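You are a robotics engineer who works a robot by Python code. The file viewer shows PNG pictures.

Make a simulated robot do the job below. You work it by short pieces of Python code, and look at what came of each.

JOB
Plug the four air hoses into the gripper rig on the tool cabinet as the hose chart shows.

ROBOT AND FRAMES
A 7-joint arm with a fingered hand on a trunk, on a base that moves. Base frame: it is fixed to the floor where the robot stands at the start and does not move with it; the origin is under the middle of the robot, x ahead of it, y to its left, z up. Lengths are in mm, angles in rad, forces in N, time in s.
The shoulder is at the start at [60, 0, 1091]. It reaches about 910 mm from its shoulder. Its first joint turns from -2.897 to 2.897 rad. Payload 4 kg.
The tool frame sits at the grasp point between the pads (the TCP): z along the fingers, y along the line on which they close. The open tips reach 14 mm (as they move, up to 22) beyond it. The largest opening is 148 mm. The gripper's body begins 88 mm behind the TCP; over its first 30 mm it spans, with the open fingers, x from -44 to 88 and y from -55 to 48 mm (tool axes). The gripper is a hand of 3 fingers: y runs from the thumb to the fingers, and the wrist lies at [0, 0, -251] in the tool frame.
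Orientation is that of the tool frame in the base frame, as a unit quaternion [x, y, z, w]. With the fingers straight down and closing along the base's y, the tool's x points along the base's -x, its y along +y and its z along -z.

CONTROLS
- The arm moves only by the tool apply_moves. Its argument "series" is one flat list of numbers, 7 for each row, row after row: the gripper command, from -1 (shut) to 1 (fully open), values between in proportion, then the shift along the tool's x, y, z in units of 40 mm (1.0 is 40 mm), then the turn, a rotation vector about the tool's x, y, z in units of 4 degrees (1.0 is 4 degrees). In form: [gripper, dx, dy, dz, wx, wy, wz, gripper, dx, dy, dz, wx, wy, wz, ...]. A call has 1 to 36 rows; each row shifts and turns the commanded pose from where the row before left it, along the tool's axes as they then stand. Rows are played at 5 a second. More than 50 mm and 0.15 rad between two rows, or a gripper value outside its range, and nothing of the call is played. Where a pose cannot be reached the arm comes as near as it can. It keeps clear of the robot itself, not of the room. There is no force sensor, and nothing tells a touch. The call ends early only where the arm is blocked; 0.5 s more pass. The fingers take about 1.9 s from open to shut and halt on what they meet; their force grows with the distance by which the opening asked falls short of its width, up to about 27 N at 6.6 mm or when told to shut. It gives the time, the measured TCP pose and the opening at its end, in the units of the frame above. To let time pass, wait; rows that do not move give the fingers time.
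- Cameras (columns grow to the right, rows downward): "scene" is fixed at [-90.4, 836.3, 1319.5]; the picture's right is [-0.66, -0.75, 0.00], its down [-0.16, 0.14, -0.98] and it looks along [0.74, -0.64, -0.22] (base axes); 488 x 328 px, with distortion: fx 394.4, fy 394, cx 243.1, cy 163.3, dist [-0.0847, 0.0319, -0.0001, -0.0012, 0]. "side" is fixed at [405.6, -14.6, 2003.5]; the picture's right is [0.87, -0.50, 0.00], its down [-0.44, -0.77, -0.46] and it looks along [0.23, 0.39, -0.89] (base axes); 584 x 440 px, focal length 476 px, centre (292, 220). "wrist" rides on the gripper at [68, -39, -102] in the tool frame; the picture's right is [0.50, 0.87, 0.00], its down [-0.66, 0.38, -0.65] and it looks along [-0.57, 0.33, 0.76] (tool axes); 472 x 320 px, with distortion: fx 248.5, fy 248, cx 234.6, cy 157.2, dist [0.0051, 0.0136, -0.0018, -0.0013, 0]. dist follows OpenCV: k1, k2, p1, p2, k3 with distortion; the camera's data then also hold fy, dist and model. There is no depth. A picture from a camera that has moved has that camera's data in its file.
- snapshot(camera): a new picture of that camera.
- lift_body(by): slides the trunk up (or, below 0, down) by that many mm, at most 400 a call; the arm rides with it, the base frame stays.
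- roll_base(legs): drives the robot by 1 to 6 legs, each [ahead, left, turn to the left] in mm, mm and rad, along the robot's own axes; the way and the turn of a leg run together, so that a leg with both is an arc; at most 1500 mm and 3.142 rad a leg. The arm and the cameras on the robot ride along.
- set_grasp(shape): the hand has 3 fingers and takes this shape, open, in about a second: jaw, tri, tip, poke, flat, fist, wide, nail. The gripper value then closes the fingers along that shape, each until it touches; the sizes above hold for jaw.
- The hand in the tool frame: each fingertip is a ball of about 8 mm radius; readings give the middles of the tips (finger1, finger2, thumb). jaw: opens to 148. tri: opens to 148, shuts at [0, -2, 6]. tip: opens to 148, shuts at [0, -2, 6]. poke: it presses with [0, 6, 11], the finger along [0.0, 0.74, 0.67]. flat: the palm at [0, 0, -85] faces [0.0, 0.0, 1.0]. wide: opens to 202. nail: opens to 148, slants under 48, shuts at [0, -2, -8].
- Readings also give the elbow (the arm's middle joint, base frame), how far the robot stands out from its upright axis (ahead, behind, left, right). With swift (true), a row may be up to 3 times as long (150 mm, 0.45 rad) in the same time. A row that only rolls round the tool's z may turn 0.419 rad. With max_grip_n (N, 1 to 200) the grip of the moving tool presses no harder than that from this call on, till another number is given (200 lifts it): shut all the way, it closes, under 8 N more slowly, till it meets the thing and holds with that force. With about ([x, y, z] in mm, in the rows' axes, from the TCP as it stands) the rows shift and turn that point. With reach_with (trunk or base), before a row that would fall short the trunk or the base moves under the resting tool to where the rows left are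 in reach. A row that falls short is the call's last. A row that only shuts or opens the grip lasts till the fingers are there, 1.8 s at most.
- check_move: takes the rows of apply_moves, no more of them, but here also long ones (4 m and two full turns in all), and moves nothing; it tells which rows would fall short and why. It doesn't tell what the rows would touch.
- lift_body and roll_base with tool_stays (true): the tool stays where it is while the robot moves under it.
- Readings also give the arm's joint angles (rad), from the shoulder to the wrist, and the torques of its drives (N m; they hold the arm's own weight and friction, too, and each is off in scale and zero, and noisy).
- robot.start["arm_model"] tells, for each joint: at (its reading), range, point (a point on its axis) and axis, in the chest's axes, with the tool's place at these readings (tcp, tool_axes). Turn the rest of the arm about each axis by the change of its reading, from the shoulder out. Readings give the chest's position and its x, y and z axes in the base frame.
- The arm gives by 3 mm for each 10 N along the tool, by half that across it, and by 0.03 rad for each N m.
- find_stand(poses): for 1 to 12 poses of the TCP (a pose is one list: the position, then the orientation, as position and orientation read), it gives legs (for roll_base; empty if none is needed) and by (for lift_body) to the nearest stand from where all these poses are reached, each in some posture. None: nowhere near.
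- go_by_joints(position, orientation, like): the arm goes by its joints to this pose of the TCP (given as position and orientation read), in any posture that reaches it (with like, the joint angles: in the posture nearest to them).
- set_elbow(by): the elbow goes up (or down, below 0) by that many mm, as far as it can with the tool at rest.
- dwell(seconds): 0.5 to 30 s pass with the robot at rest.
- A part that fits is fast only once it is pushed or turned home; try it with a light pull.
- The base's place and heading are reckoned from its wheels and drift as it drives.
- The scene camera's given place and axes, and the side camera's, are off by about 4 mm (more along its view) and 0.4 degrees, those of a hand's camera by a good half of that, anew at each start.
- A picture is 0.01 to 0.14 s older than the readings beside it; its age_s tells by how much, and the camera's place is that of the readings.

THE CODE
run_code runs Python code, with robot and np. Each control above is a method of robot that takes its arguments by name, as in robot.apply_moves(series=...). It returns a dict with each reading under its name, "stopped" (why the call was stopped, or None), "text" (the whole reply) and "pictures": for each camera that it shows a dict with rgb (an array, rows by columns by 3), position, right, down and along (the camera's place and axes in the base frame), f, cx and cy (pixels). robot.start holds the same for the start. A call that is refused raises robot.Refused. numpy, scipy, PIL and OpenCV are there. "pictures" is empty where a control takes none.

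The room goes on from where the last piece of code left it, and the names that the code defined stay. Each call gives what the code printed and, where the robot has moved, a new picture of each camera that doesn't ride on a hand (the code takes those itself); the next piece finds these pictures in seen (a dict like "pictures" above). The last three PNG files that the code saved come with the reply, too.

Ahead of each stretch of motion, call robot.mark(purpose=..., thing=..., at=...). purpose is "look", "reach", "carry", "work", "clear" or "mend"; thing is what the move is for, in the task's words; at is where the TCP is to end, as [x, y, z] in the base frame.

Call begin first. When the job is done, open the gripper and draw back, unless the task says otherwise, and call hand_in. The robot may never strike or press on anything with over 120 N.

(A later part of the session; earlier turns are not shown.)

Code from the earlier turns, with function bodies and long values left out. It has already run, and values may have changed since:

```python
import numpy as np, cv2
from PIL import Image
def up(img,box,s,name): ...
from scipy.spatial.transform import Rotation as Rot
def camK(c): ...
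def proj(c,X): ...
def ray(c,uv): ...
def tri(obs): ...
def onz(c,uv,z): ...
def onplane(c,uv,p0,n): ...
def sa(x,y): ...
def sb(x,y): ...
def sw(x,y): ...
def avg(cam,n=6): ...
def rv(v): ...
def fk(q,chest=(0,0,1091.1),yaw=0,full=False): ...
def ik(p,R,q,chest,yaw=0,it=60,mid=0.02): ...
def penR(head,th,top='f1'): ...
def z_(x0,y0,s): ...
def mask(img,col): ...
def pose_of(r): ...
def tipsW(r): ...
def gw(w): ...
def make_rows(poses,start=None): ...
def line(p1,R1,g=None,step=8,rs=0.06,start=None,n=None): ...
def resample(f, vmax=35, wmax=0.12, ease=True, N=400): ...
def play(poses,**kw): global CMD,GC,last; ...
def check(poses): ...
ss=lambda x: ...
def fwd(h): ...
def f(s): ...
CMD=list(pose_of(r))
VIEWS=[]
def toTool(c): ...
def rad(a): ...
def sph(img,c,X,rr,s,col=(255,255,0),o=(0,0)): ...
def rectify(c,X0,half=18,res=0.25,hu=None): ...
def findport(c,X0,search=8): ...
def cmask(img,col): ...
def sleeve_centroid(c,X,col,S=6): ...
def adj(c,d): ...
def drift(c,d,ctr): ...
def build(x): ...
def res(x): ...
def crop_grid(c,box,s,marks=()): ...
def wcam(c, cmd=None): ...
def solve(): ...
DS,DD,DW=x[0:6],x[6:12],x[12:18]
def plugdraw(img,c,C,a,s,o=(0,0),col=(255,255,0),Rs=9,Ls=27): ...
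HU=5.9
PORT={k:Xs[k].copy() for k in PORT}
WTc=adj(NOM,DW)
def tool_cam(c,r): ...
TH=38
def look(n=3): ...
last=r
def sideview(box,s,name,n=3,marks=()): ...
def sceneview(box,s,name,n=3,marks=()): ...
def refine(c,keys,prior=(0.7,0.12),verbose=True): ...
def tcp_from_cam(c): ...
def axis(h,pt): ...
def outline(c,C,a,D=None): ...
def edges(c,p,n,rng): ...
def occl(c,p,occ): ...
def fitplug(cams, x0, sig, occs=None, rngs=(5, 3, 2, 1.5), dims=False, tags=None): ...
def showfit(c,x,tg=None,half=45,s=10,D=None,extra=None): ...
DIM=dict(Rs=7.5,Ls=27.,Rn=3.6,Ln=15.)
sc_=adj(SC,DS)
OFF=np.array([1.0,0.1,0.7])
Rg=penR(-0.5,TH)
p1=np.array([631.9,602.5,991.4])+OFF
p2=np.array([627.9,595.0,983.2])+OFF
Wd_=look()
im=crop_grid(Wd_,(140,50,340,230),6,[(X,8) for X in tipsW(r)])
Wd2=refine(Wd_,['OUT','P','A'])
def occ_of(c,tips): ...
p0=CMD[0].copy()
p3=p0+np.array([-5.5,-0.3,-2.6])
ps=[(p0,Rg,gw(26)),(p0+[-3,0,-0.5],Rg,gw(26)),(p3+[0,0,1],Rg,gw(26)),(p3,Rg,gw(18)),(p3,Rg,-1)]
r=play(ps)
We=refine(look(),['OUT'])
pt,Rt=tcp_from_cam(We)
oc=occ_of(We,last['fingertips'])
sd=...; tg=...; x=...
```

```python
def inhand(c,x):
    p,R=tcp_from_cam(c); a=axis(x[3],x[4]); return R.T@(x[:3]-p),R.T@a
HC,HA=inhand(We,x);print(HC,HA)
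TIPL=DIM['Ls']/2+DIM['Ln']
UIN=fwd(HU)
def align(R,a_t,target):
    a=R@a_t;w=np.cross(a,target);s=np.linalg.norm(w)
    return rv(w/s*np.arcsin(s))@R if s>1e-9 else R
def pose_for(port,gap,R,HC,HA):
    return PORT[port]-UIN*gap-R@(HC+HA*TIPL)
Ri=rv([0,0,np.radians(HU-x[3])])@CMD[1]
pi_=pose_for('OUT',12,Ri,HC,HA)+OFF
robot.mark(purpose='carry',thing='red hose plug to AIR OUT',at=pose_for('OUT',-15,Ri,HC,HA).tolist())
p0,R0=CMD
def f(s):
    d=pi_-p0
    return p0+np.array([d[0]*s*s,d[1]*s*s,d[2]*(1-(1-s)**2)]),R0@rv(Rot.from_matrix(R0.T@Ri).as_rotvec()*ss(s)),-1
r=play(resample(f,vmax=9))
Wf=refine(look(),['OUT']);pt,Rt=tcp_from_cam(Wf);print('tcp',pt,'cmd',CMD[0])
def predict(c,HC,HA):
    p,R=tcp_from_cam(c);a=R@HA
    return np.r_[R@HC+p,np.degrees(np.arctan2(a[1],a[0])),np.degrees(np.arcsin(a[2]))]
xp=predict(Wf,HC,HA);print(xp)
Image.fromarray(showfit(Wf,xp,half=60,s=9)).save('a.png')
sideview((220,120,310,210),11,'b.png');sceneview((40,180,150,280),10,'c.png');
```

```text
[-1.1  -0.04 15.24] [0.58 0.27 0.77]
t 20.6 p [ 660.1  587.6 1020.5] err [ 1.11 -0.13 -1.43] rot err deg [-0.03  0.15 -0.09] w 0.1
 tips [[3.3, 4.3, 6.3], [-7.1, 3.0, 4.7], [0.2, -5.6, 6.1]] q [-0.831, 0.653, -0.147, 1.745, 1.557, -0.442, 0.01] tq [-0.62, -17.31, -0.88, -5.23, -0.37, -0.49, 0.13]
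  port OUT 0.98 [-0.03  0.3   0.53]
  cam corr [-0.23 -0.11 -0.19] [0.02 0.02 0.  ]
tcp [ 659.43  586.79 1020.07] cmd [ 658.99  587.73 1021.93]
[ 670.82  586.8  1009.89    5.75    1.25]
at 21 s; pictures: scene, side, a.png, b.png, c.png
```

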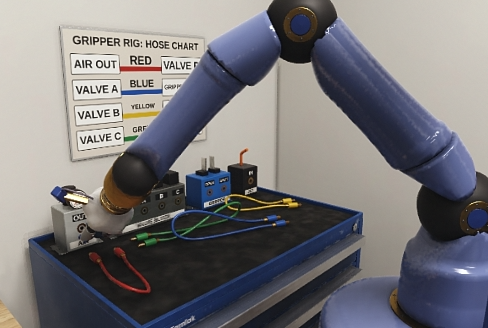

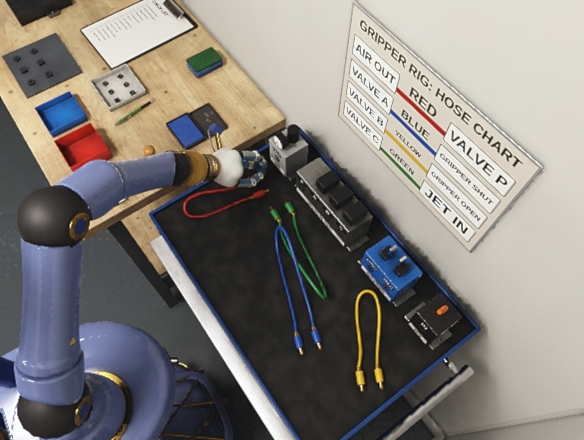

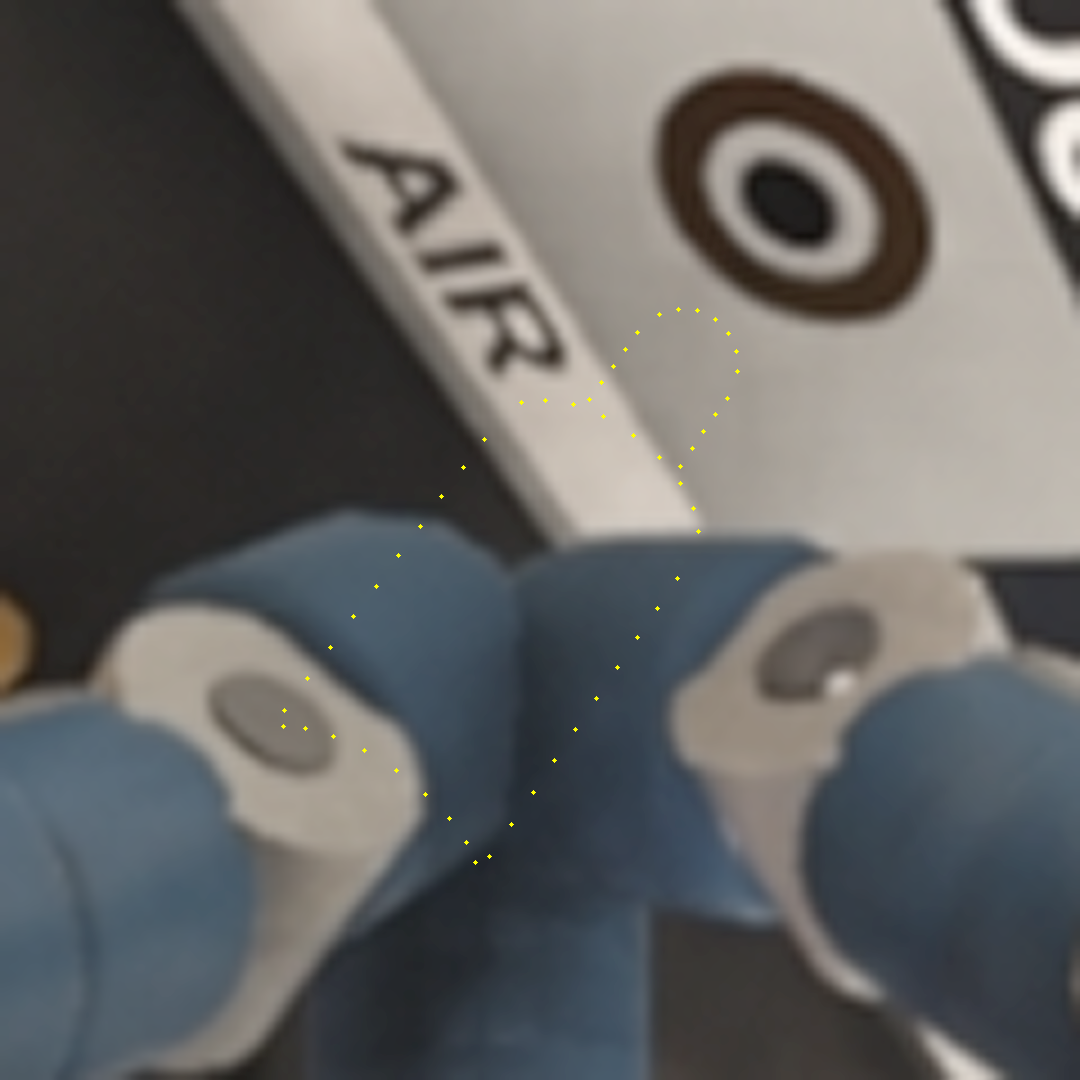

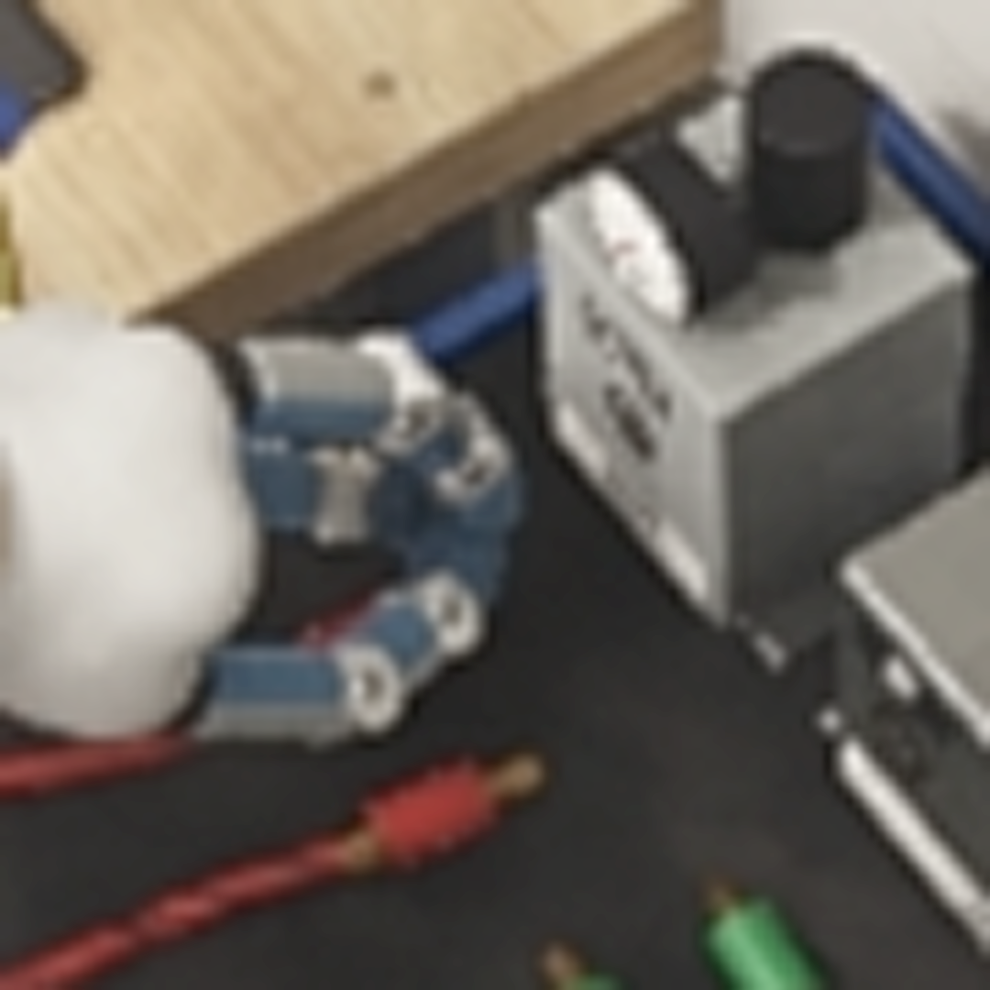

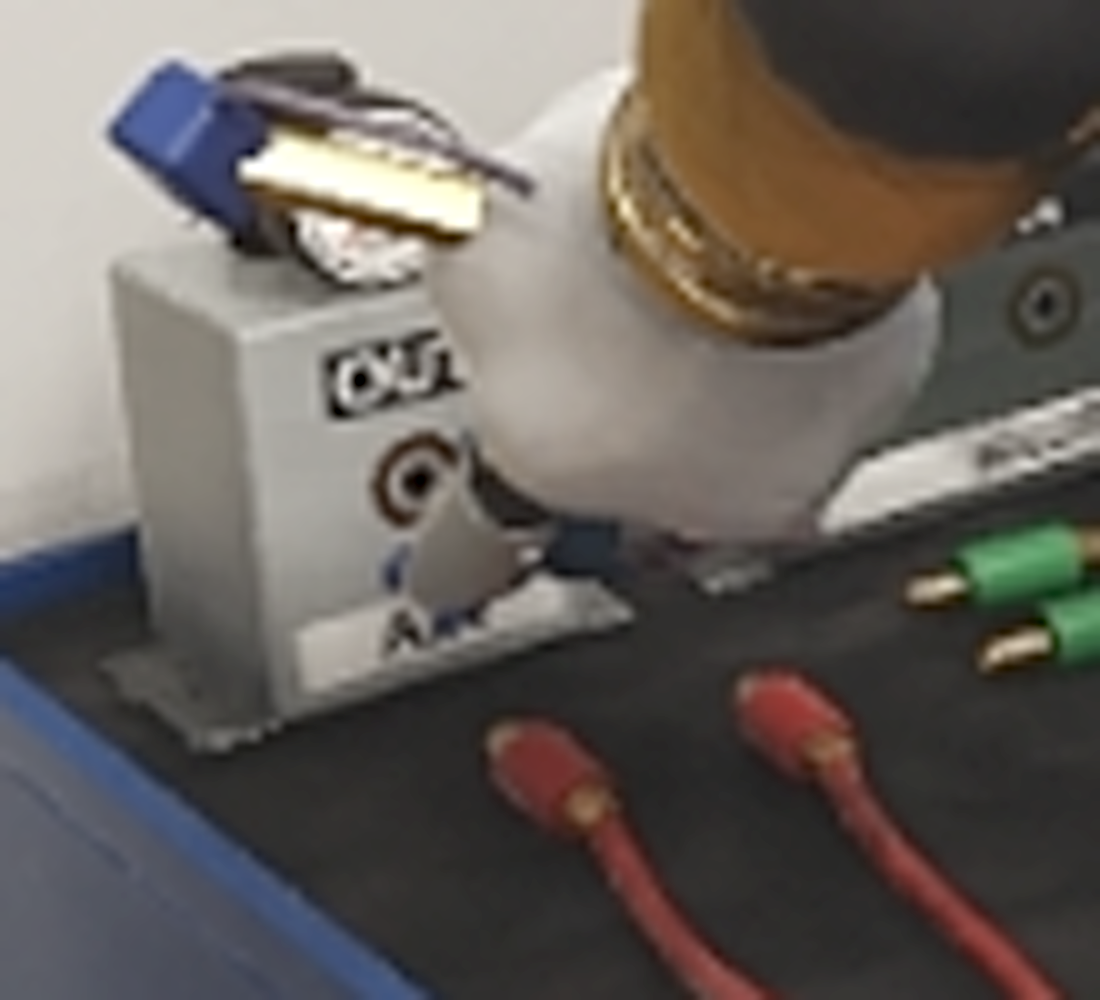

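```python
sc1=adj(avg('scene',3),DS)
x,sd,tg,D=fitplug([sc1],[632,596,970.3,2,0],[4,4,0.3,6,0.5],rngs=(5,4,3,2,2));print(x,sd)
x0_,_,_,_=fitplug([sc_],[632,589,970.3,0,0],[4,4,0.3,6,0.5],rngs=(5,4,3,2,2));print(x0_)
TH=35
def tipmid(w,z=6.0):
    rr=(w+16)/2
    return -rr/2*rad(30)+np.array([0,0,z])
def tcp_for_pinch(M,R,w): return np.array(M)-R@tipmid(w)
Cn=np.array([632.3,589,970.3])+(x-x0_)[:3]; hn=2.0;print(Cn)
Rg=penR(hn,TH)
ph=tcp_for_pinch(Cn-6*fwd(hn)+[0,0,17],Rg,50)+OFF
robot.mark(purpose='mend',thing='red hose plug',at=tcp_for_pinch(Cn-6*fwd(hn),Rg,18).tolist())
p0,R0=CMD
def f(s):
    d=ph-p0
    return p0+np.array([d[0]*(1-(1-s)**1.5),d[1]*s,d[2]*s**1.5]),R0@rv(Rot.from_matrix(R0.T@Rg).as_rotvec()*ss(s)),gw(50)
r=play(resample(f,vmax=12))
Wg=refine(look(),['OUT','P','A']);pt,Rt=tcp_from_cam(Wg);print('tcp',pt,'cmd',CMD[0])
oc=occ_of(Wg,last['fingertips'])
x,sd,tg,D=fitplug([Wg],np.r_[Cn,hn,0],[4,4,0.3,8,1],occs=[oc],rngs=(8,6,4,3,2,1.5));print(x,sd)
print(np.array(last['fingertips'])@Rt.T+pt)
Image.fromarray(showfit(Wg,x,tg[0],half=60,s=8)).save('a.png')
```

```text
[637.05 593.25 970.39   2.9    0.19] [0.86 0.33 0.3  0.77 0.44]
[632.48 588.33 970.33  -0.15   0.3 ]
[636.87 593.92 970.36]
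t 21.9 p [ 636.3  595.2 1004.9] err [-0.12  1.23 -0.12] rot err deg [ 0.09  0.13 -0.31] w 50.0
 tips [[28.4, 16.0, 6.3], [-27.5, 15.9, 5.9], [0.4, -32.2, 6.7]] q [-0.922, 0.674, -0.18, 1.819, 1.388, -0.517, 0.269] tq [-0.38, -16.35, -0.92, -5.24, -0.22, -0.8, 0.06]
  port OUT 0.99 [-0.13  1.25  0.42]
  port P 0.94 [-0.16  1.59  0.36]
  port A 0.83 [-0.13  1.23  0.54]
  cam corr [-0.12 -0.95 -0.17] [ 0.03  0.02 -0.01]
tcp [ 636.3   594.2  1004.61] cmd [ 636.42  593.97 1005.02]
[636.74 593.71 970.46   1.86   0.71] [0.2  0.17 0.28 0.37 0.51]
[[ 660.2   595.19 1027.63]
 [ 632.79  566.6   988.18]
 [ 631.89  622.2   987.93]]
at 22 s; pictures: scene, side, a.png
```

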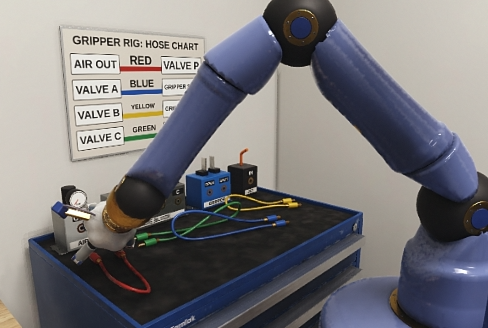

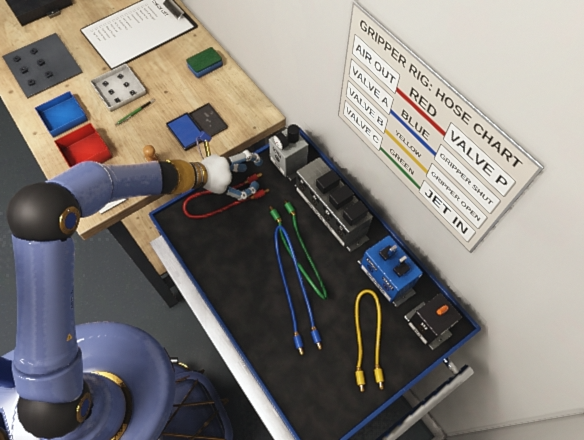

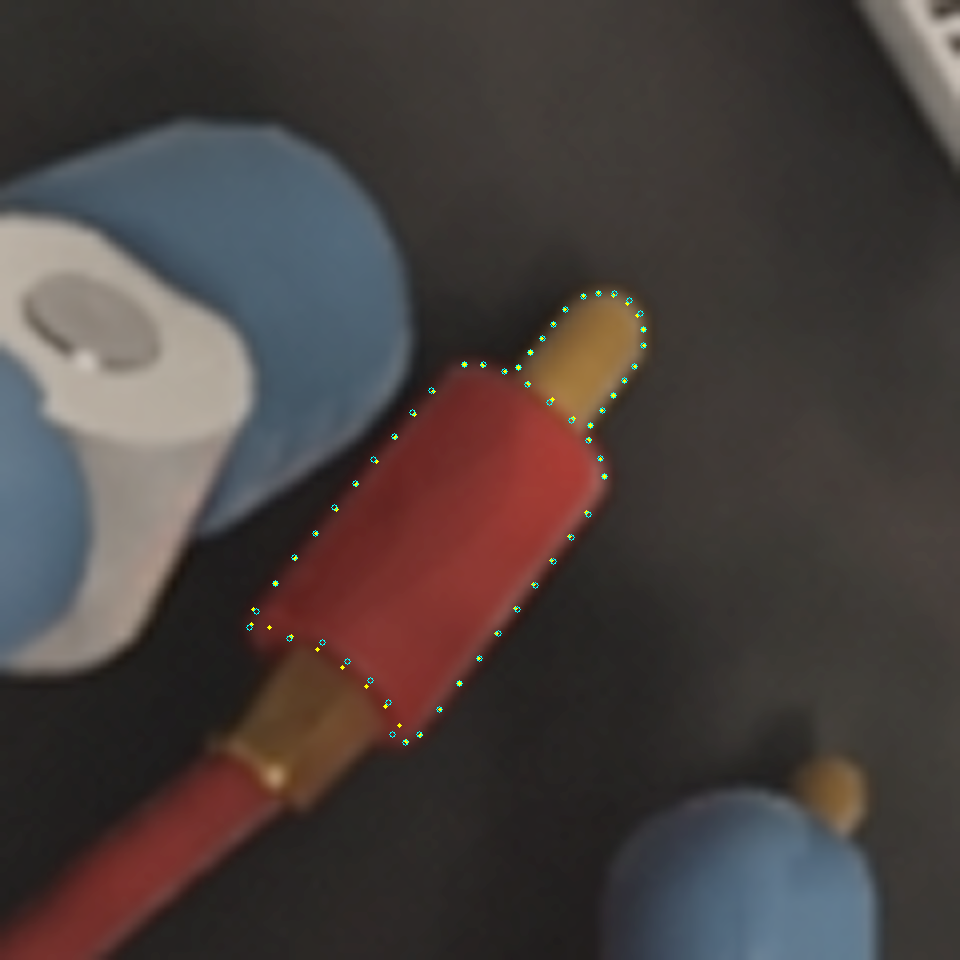

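```python
OFF=np.array([0.4,0.2,0.5])
C1=x[:3].copy();h1=x[3]
Rg=penR(h1,TH)
M=C1-5.5*fwd(h1);M[2]=971.0
ps=[]
for dz,w_ in ((12,44),(7,38),(3,34),(1,30),(0.3,26)):
    ps.append((tcp_for_pinch(M+[0,0,dz],Rg,w_)+OFF,Rg,gw(w_)))
pG=tcp_for_pinch(M,Rg,19)+OFF
ps+=[(pG,Rg,gw(20)),(pG,Rg,gw(11)),(pG,Rg,gw(11))]
r=play(ps)
def measure(x0,sig=(3,3,0.5,8,2),keys=('OUT',),name='a.png',half=50,s=9,show=True,rngs=(6,4,3,2,1.5)):
    c=refine(look(),list(keys),verbose=False);pt,Rt=tcp_from_cam(c)
    oc=occ_of(c,last['fingertips'])
    if x0 is None: x0=predict(c,HC,HA)
    x,sd,tg,D=fitplug([c],x0,sig,occs=[[o for i,o in enumerate(oc) if i//4!=1]],rngs=rngs)
    T=np.array(last['fingertips'])@Rt.T+pt;a=axis(x[3],x[4]);l=fwd(x[3]+90);u=np.cross(a,l)
    print('ports',[k for k,_ in c['ports']],'cmd-true',CMD[0]-pt);print('prior',np.array(x0,float),'plug',x,'sd',sd);print('tips in plug axes (fwd,left,up)',((T-x[:3])@np.c_[a,l,u]).round(1).tolist())
    if show: Image.fromarray(showfit(c,x,tg[0],half=half,s=s)).save(name)
    return c,x
c,x=measure(np.r_[C1,h1,0]);HC,HA=inhand(c,x)
robot.mark(purpose='carry',thing='red hose plug to AIR OUT',at=[685,590,1021])
r=play(line(CMD[0]+[1,0,12],CMD[1],step=4))
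c2,x2=measure(None,sig=(2,1,2,8,8),name='b.png')
```

```text
t 24.3 p [632.7 594.3 982.6] err [0.96 0.57 0.49] rot err deg [ 0.09  0.13 -0.17] w 11.3
 tips [[3.8, 2.2, 0.1], [-3.3, 8.7, 3.3], [-0.5, -8.0, 4.2]] q [-0.92, 0.716, -0.173, 1.833, 1.309, -0.536, 0.372] tq [-0.12, -15.21, -0.8, -3.36, -0.07, -0.24, 0.1]
ports ['OUT'] cmd-true [-0.42  0.82 -1.04]
prior [636.74 593.71 970.46   1.86   0.  ] plug [636.51 592.71 970.37   5.77   1.26] sd [0.48 0.4  0.48 0.66 0.73]
tips in plug axes (fwd,left,up) [[-1.3, 0.4, 16.3], [-1.2, -8.8, 12.1], [-2.8, 7.2, 6.8]]
t 25.7 p [632.3 593.3 994.2] err [-0.44 -0.43  0.09] rot err deg [ 0.19  0.16 -0.12] w 11.3
 tips [[10.9, 5.0, 5.7], [-11.7, 6.5, 6.2], [0.1, -12.6, 5.9]] q [-0.922, 0.689, -0.175, 1.833, 1.347, -0.527, 0.323] tq [-0.32, -16.99, -1.0, -4.83, -0.32, -0.77, 0.14]
ports ['OUT'] cmd-true [ 0.88  0.05 -0.21]
prior [636.19 593.52 981.53   5.85   1.18] plug [635.93 593.49 981.11   5.74   2.04] sd [1.01 0.72 1.06 4.45 6.51]
tips in plug axes (fwd,left,up) [[8.3, 0.9, 19.4], [-3.6, -10.9, 4.1], [-1.8, 11.5, 4.8]]
at 26 s; pictures: scene, side, a.png, b.png
```

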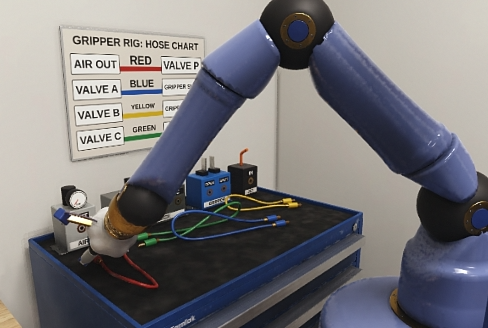

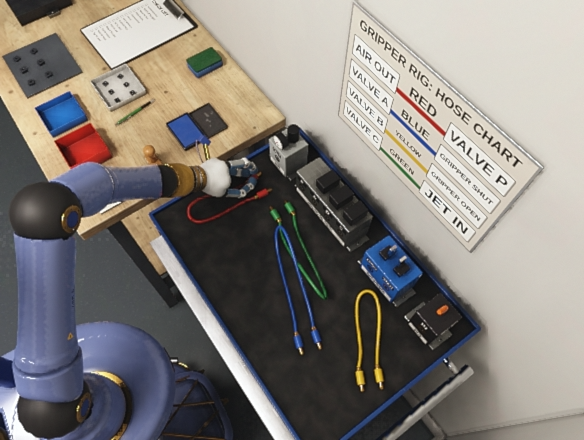

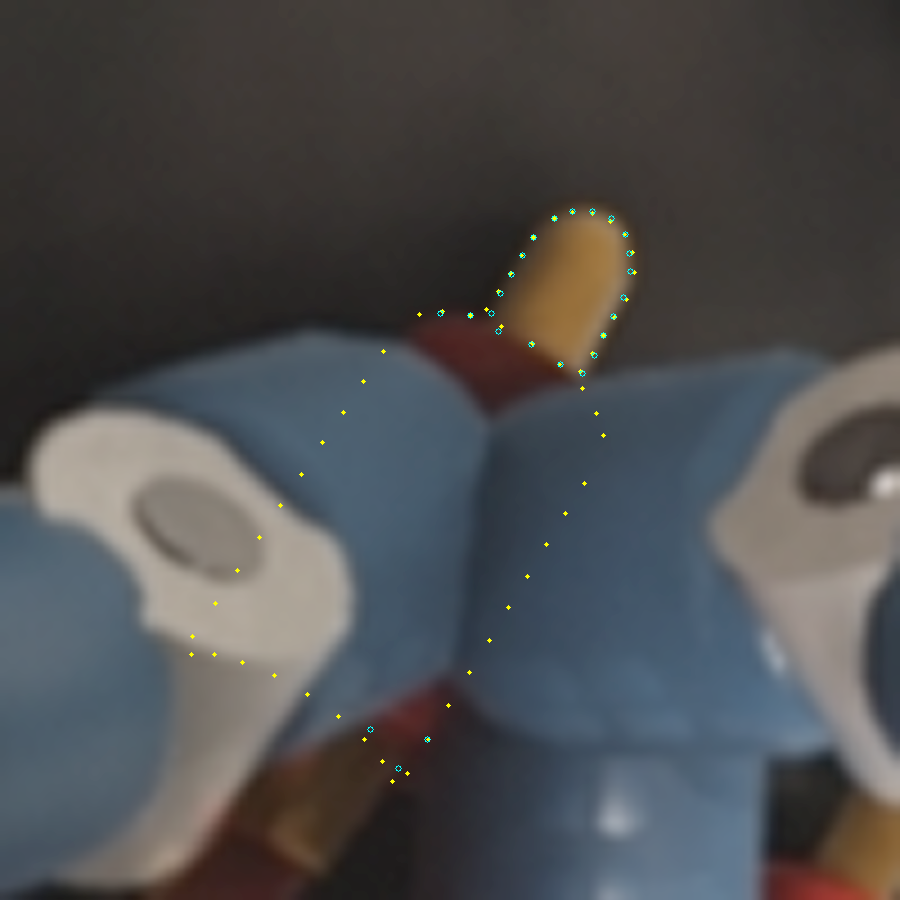

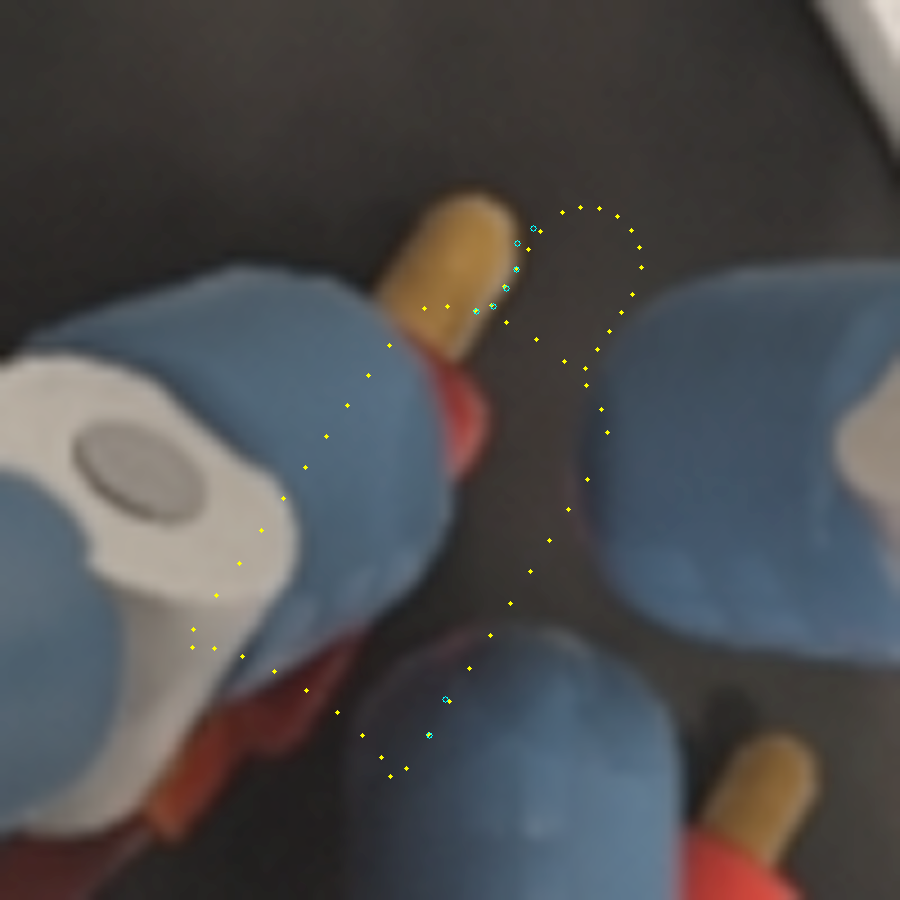

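```python
tl=[]
for v in (VIEWS[-6],VIEWS[-5],VIEWS[-2],VIEWS[-1]):
    cc=dict(WTc);cc['rgb']=v['rgb']
    print(v['r']['time_s'],v['r']['grip_width'],v['r']['fingertips'])
    tl.append(crop_grid(cc,(170,80,320,230),5,[(np.array(t),8) for t in v['r']['fingertips']]))
Image.fromarray(np.vstack([np.hstack(tl[:2]),np.hstack(tl[2:])])).save('a.png')
sideview((170,140,300,235),10,'b.png');sceneview((60,200,170,300),10,'c.png');
```

```text
16.2 10.5 [[10.0, 5.4, 5.8], [-12.9, 8.7, 5.7], [0.5, -14.5, 6.8]]
18.3 12.3 [[8.3, 3.4, 5.9], [-14.9, 8.8, 6.5], [-0.4, -17.0, 5.6]]
24.3 11.3 [[3.8, 2.2, 0.1], [-3.3, 8.7, 3.3], [-0.5, -8.0, 4.2]]
25.7 11.3 [[10.9, 5.0, 5.7], [-11.7, 6.5, 6.2], [0.1, -12.6, 5.9]]
at 26 s; pictures: a.png, b.png, c.png
```

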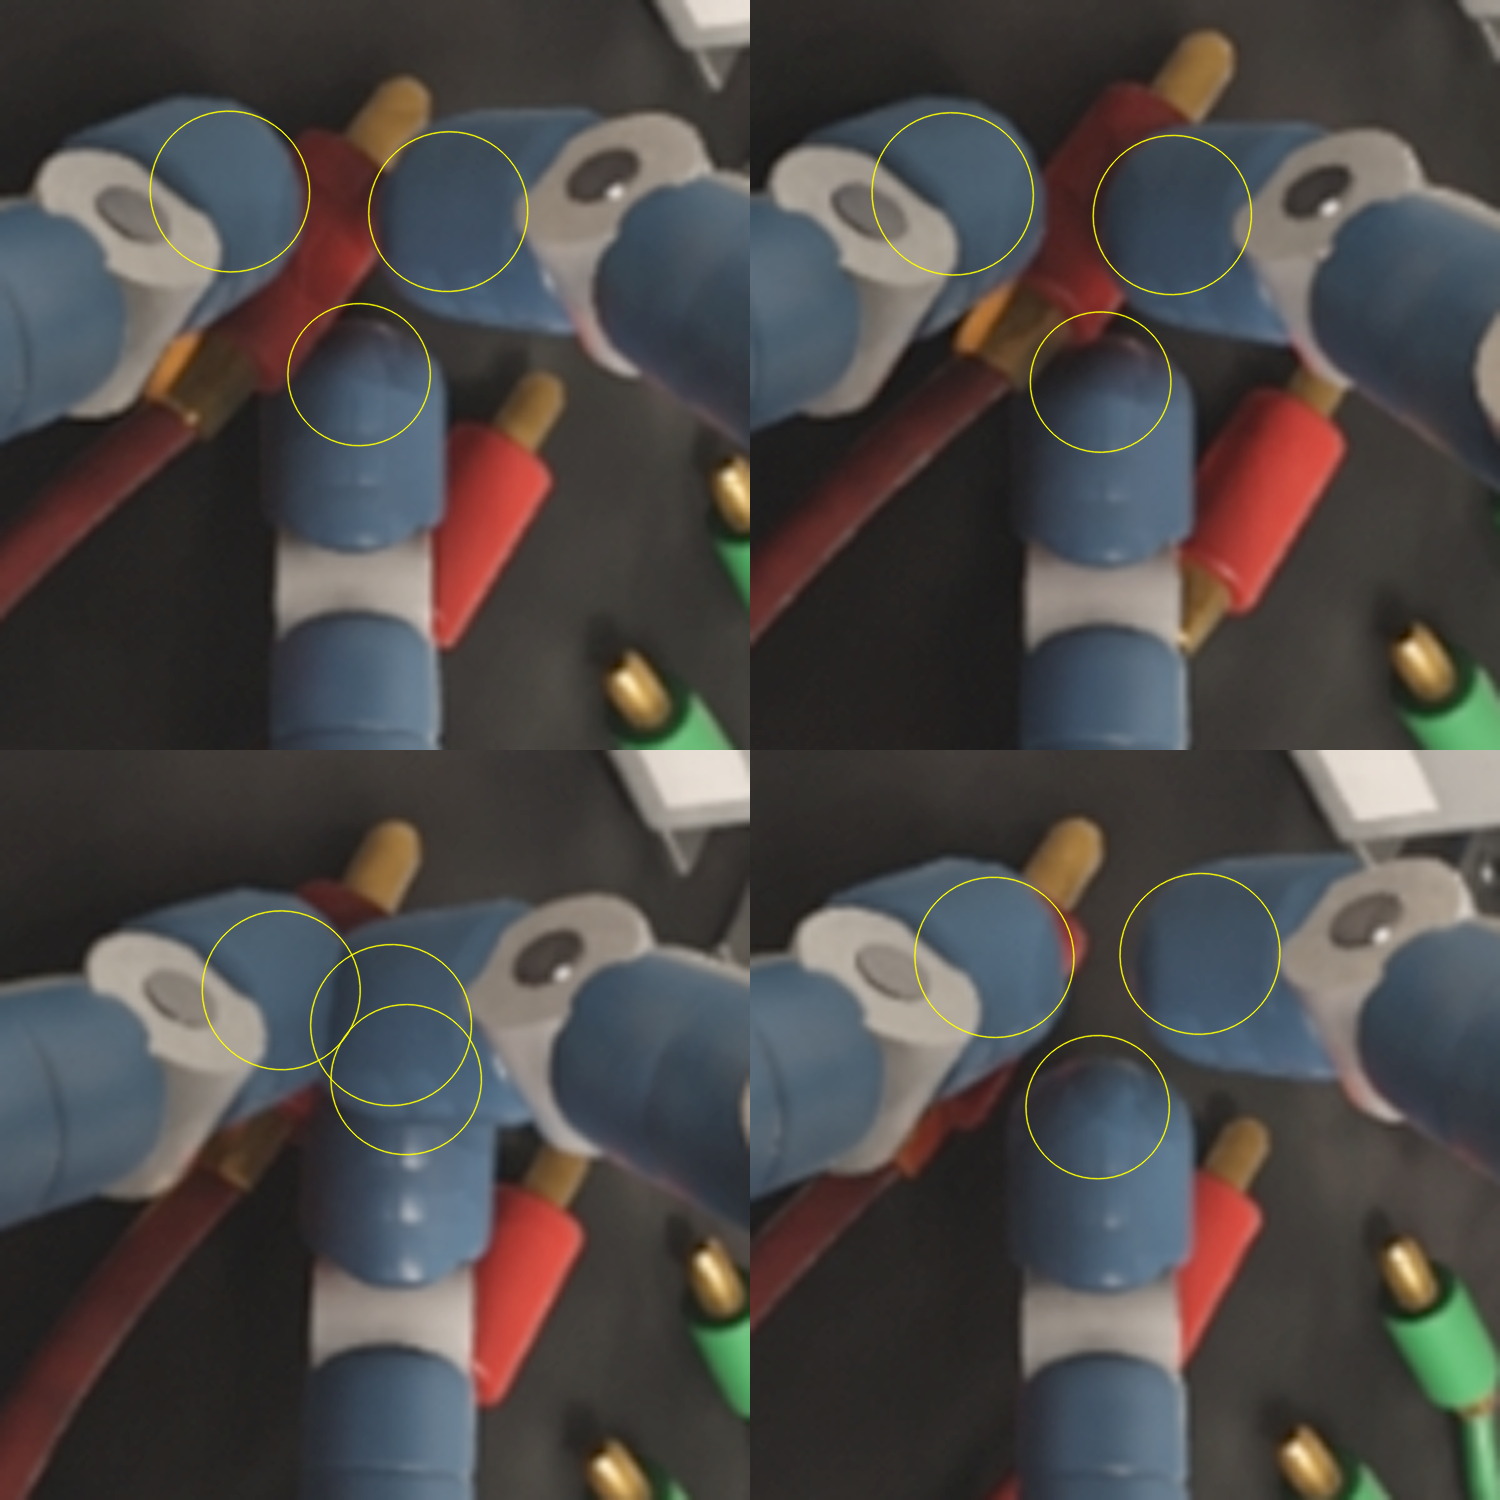

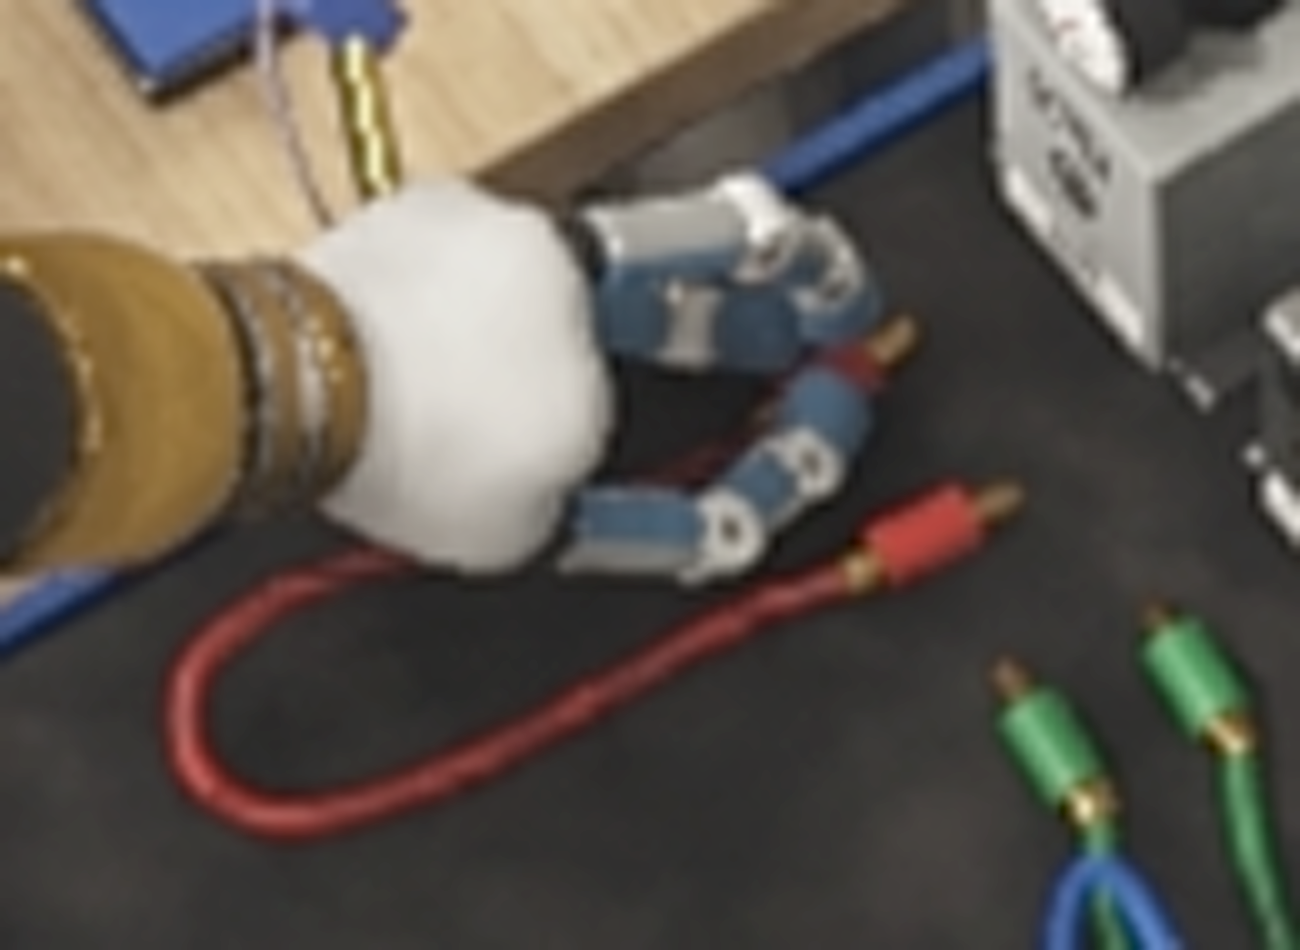

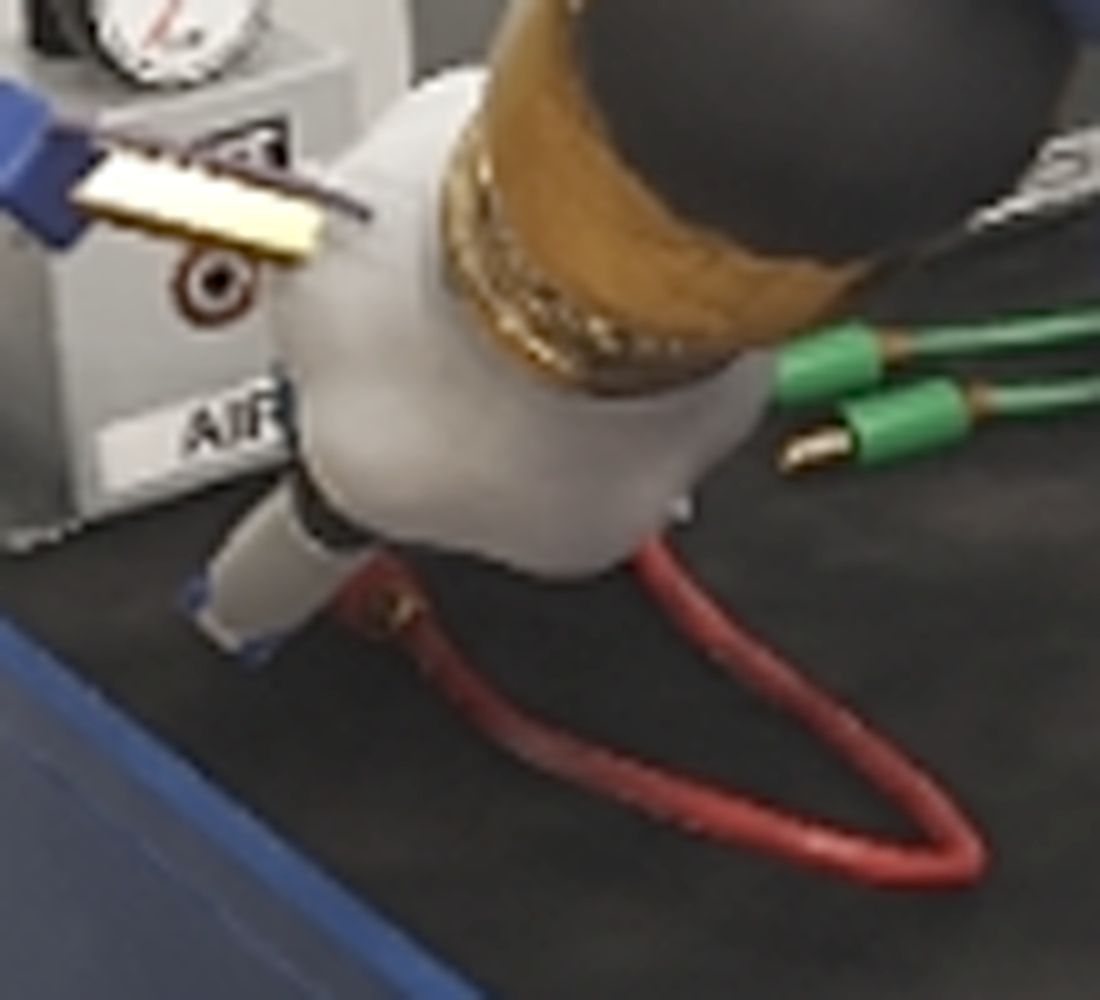

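```python
TH=39
Rg=penR(4,TH)
M=np.array([630.5,604,986.])
robot.mark(purpose='mend',thing='red hose plug',at=[632,596,983])
r=play([(p,R,gw(w_)) for (p,R,g),w_ in zip(line(tcp_for_pinch(M,Rg,52)+OFF,Rg,n=4),(20,32,44,52))])
c,x=measure([636.5,593,970.4,6,0],sig=(3,3,0.3,8,1),keys=('OUT','P','A'),half=70,s=7)
sideview((170,140,300,235),10,'b.png');
```

```text
t 27.0 p [ 638.6  604.4 1001.1] err [ 1.68 -0.22 -2.39] rot err deg [ 0.32  0.11 -0.23] w 50.8
 tips [[28.9, 15.5, 5.5], [-28.2, 17.6, 5.8], [-0.9, -33.9, 5.9]] q [-0.883, 0.668, -0.154, 1.772, 1.534, -0.447, 0.075] tq [-0.83, -17.16, -1.07, -4.97, -0.34, -0.52, 0.13]
ports ['P'] cmd-true [-1.63  1.52  0.33]
prior [636.5 593.  970.4   6.    0. ] plug [637.76 593.63 970.42   7.67   0.85] sd [0.18 0.18 0.28 0.39 0.5 ]
tips in plug axes (fwd,left,up) [[27.8, 8.5, 54.3], [-5.1, -19.6, 16.9], [-2.3, 38.6, 15.4]]
at 27 s; pictures: scene, side, a.png, b.png
```

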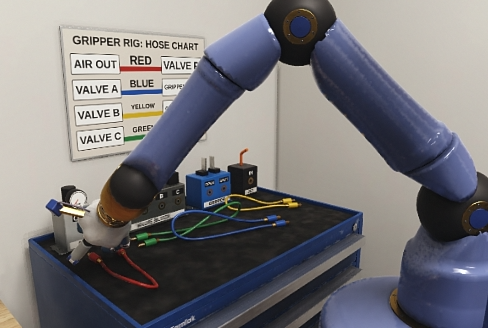

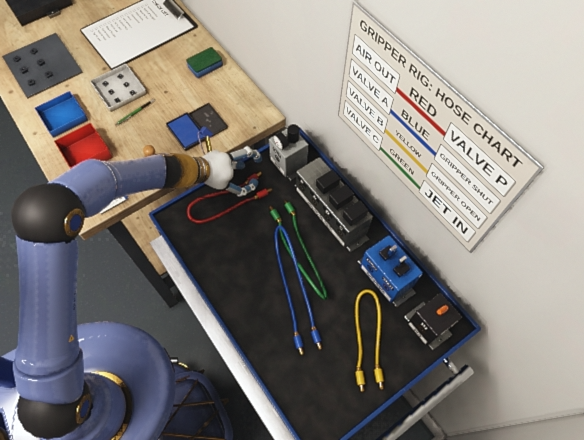

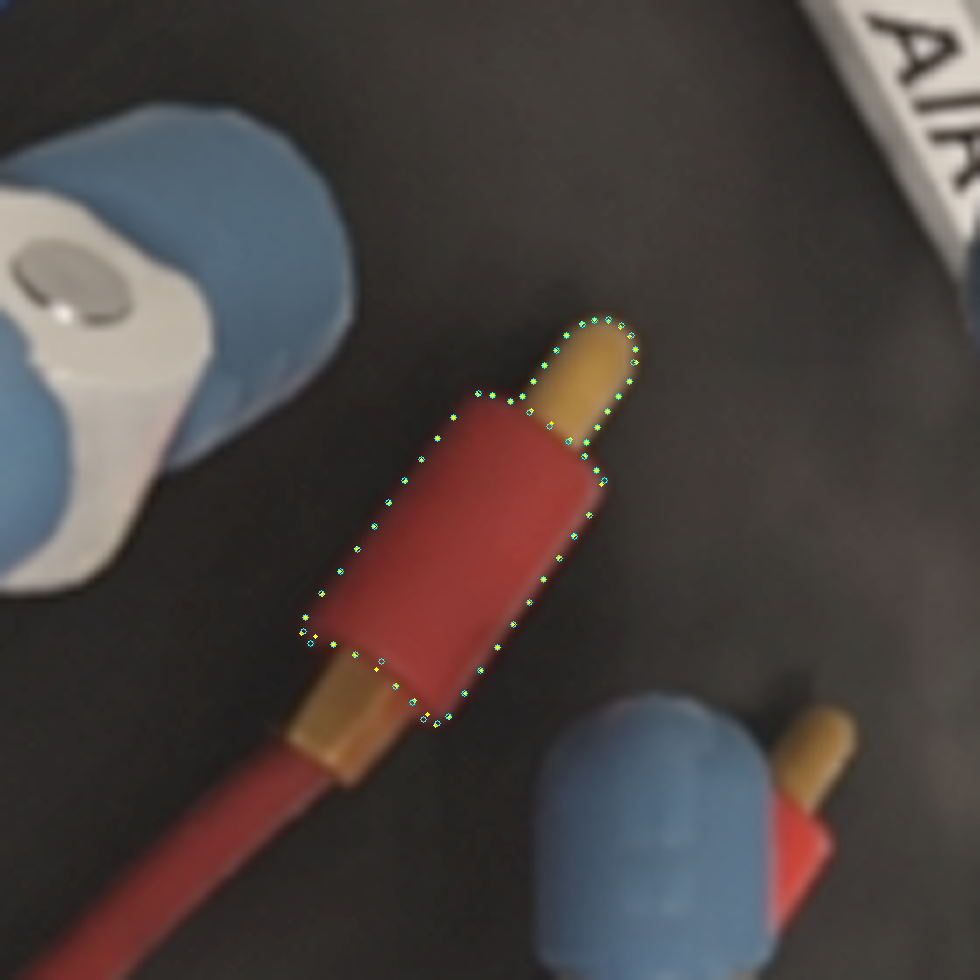

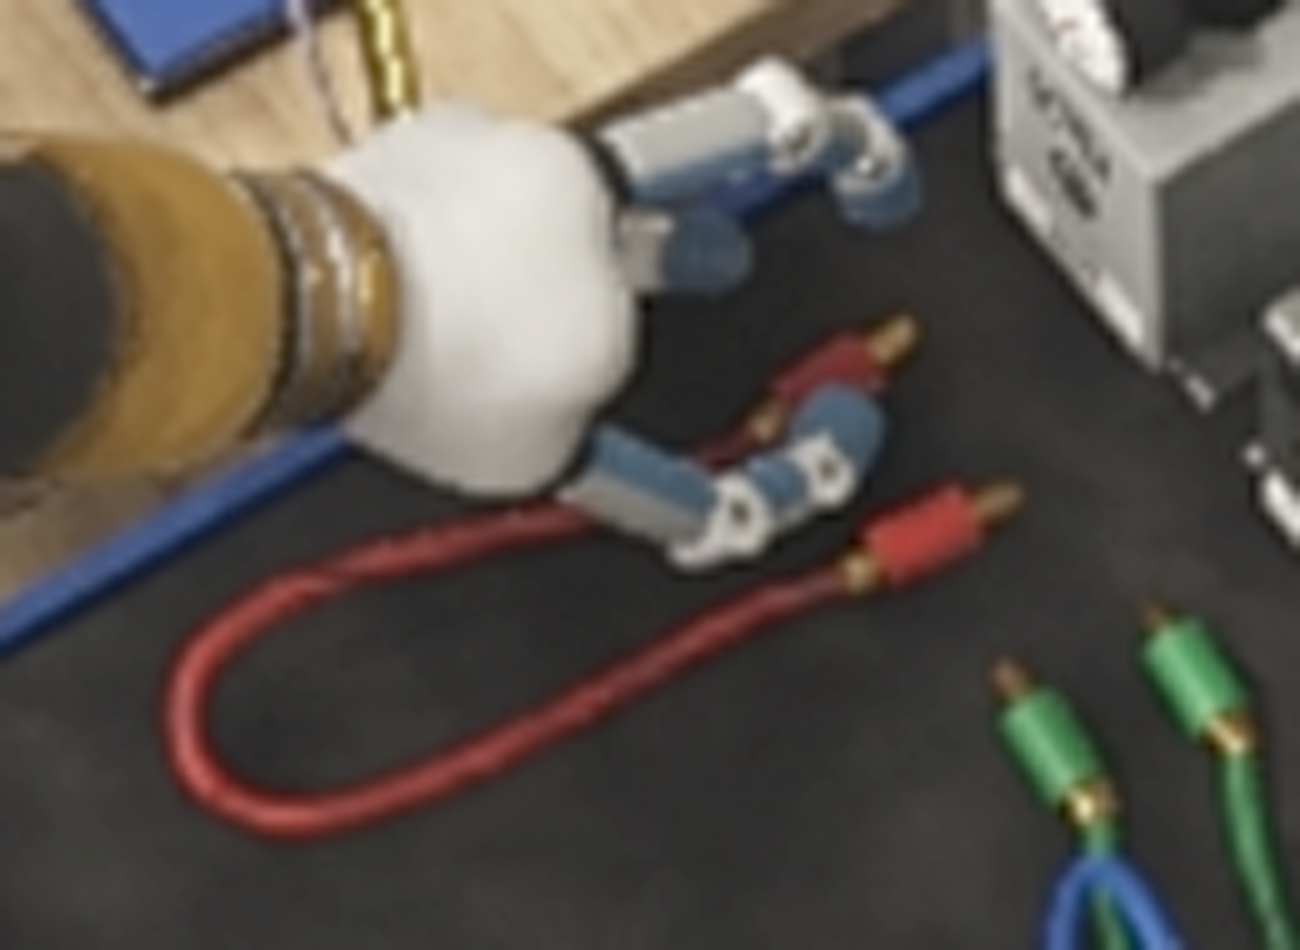

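```python
def grasp_rows(C,h,side,w0,th,back=5.5,push=4.5,zt=972.3,gap=18.5,n=4,hh=None):
    # side=+1: free side is left (neighbour on the right); 0: no neighbour
    R=penR(h if hh is None else hh,th);l=fwd(h+90)
    M=np.array(C,float)-back*fwd(h);M[2]=zt
    lat=lambda w:0.866*(w+16)/2
    o0=side*(lat(w0)-gap);o1=side*push
    ps=line(tcp_for_pinch(M+o0*l+[0,0,0.5],R,w0)+OFF,R,g=gw(w0),n=n)
    ws=np.linspace(w0,26,max(2,int(round((w0-26)/6)))+1)[1:]
    pG=tcp_for_pinch(M+o1*l,R,14)+OFF
    for i,w_ in enumerate(ws):
        s=(i+1)/len(ws)
        p=tcp_for_pinch(M+(o0+(o1-o0)*s)*l,R,w_)+OFF
        ps.append((p+(pG-tcp_for_pinch(M+o1*l,R,26)-OFF)*s*s,R,gw(w_)))
    ps.append((ps[-1][0],R,-1))
    return ps
ps=grasp_rows([637.1,593.6,970.4],7.7,1,52,39,hh=6.5)
r=play(ps)
c,x=measure([637,598,971.5,7,0],sig=(3,1.5,2,8,3))
HC,HA=inhand(c,x)
```

```text
t 29.3 p [631.1 598.9 982.4] err [-0.4   1.37 -0.  ] rot err deg [ 0.24  0.12 -0.11] w 19.2
 tips [[11.9, 6.3, 6.2], [-11.0, 5.9, 5.9], [0.2, -22.4, 6.3]] q [-0.873, 0.682, -0.157, 1.834, 1.304, -0.422, 0.283] tq [-0.51, -16.93, -0.57, -4.64, -0.2, -0.54, 0.09]
ports ['OUT'] cmd-true [-0.2  -0.16  0.01]
prior [637.  598.  971.5   7.    0. ] plug [638.62 599.03 972.12  12.23   3.96] sd [0.94 0.63 1.23 1.14 1.54]
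tips in plug axes (fwd,left,up) [[7.4, -0.8, 16.3], [-7.6, -10.4, 1.9], [-7.2, 19.8, -1.7]]
at 30 s; pictures: scene, side, a.png
```

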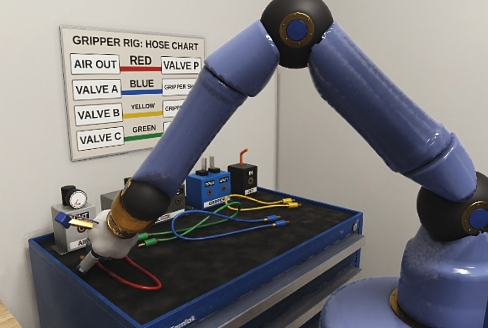

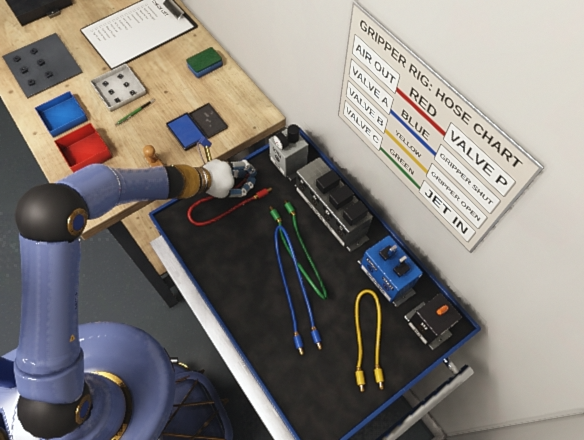

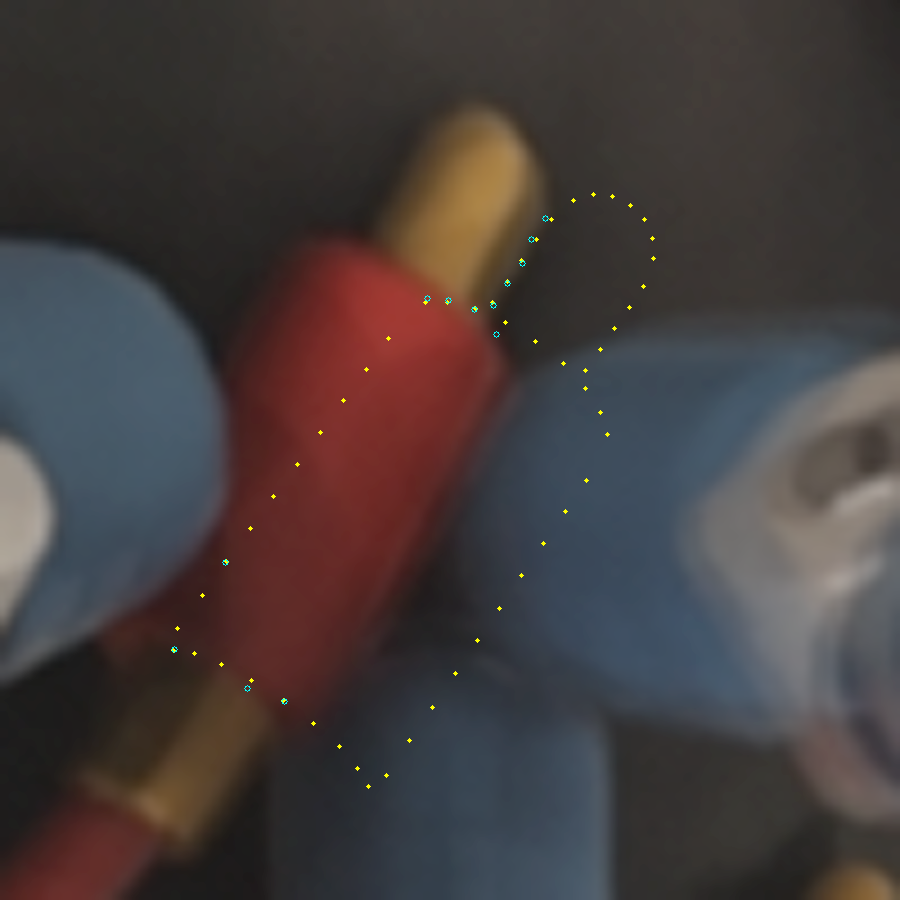

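```python
r=robot.dwell(seconds=0.5);last=r;print(r['grip_width'],r['fingertips'],r['joint torques'])
c=refine(look(),['OUT'],verbose=False)
Image.fromarray(crop_grid(c,(140,60,340,240),6,[(X,8) for X in tipsW(r)])).save('a.png')
sideview((200,140,290,215),12,'b.png');sceneview((60,200,170,300),10,'c.png');
```

```text
12.6 [[2.8, -3.5, 1.1], [-2.4, 4.7, 5.1], [-0.3, -15.6, 4.7]] [-0.32, -14.5, -0.68, -3.39, -0.05, -0.26, 0.11]
at 30 s; pictures: scene, side, a.png, b.png, c.png
```

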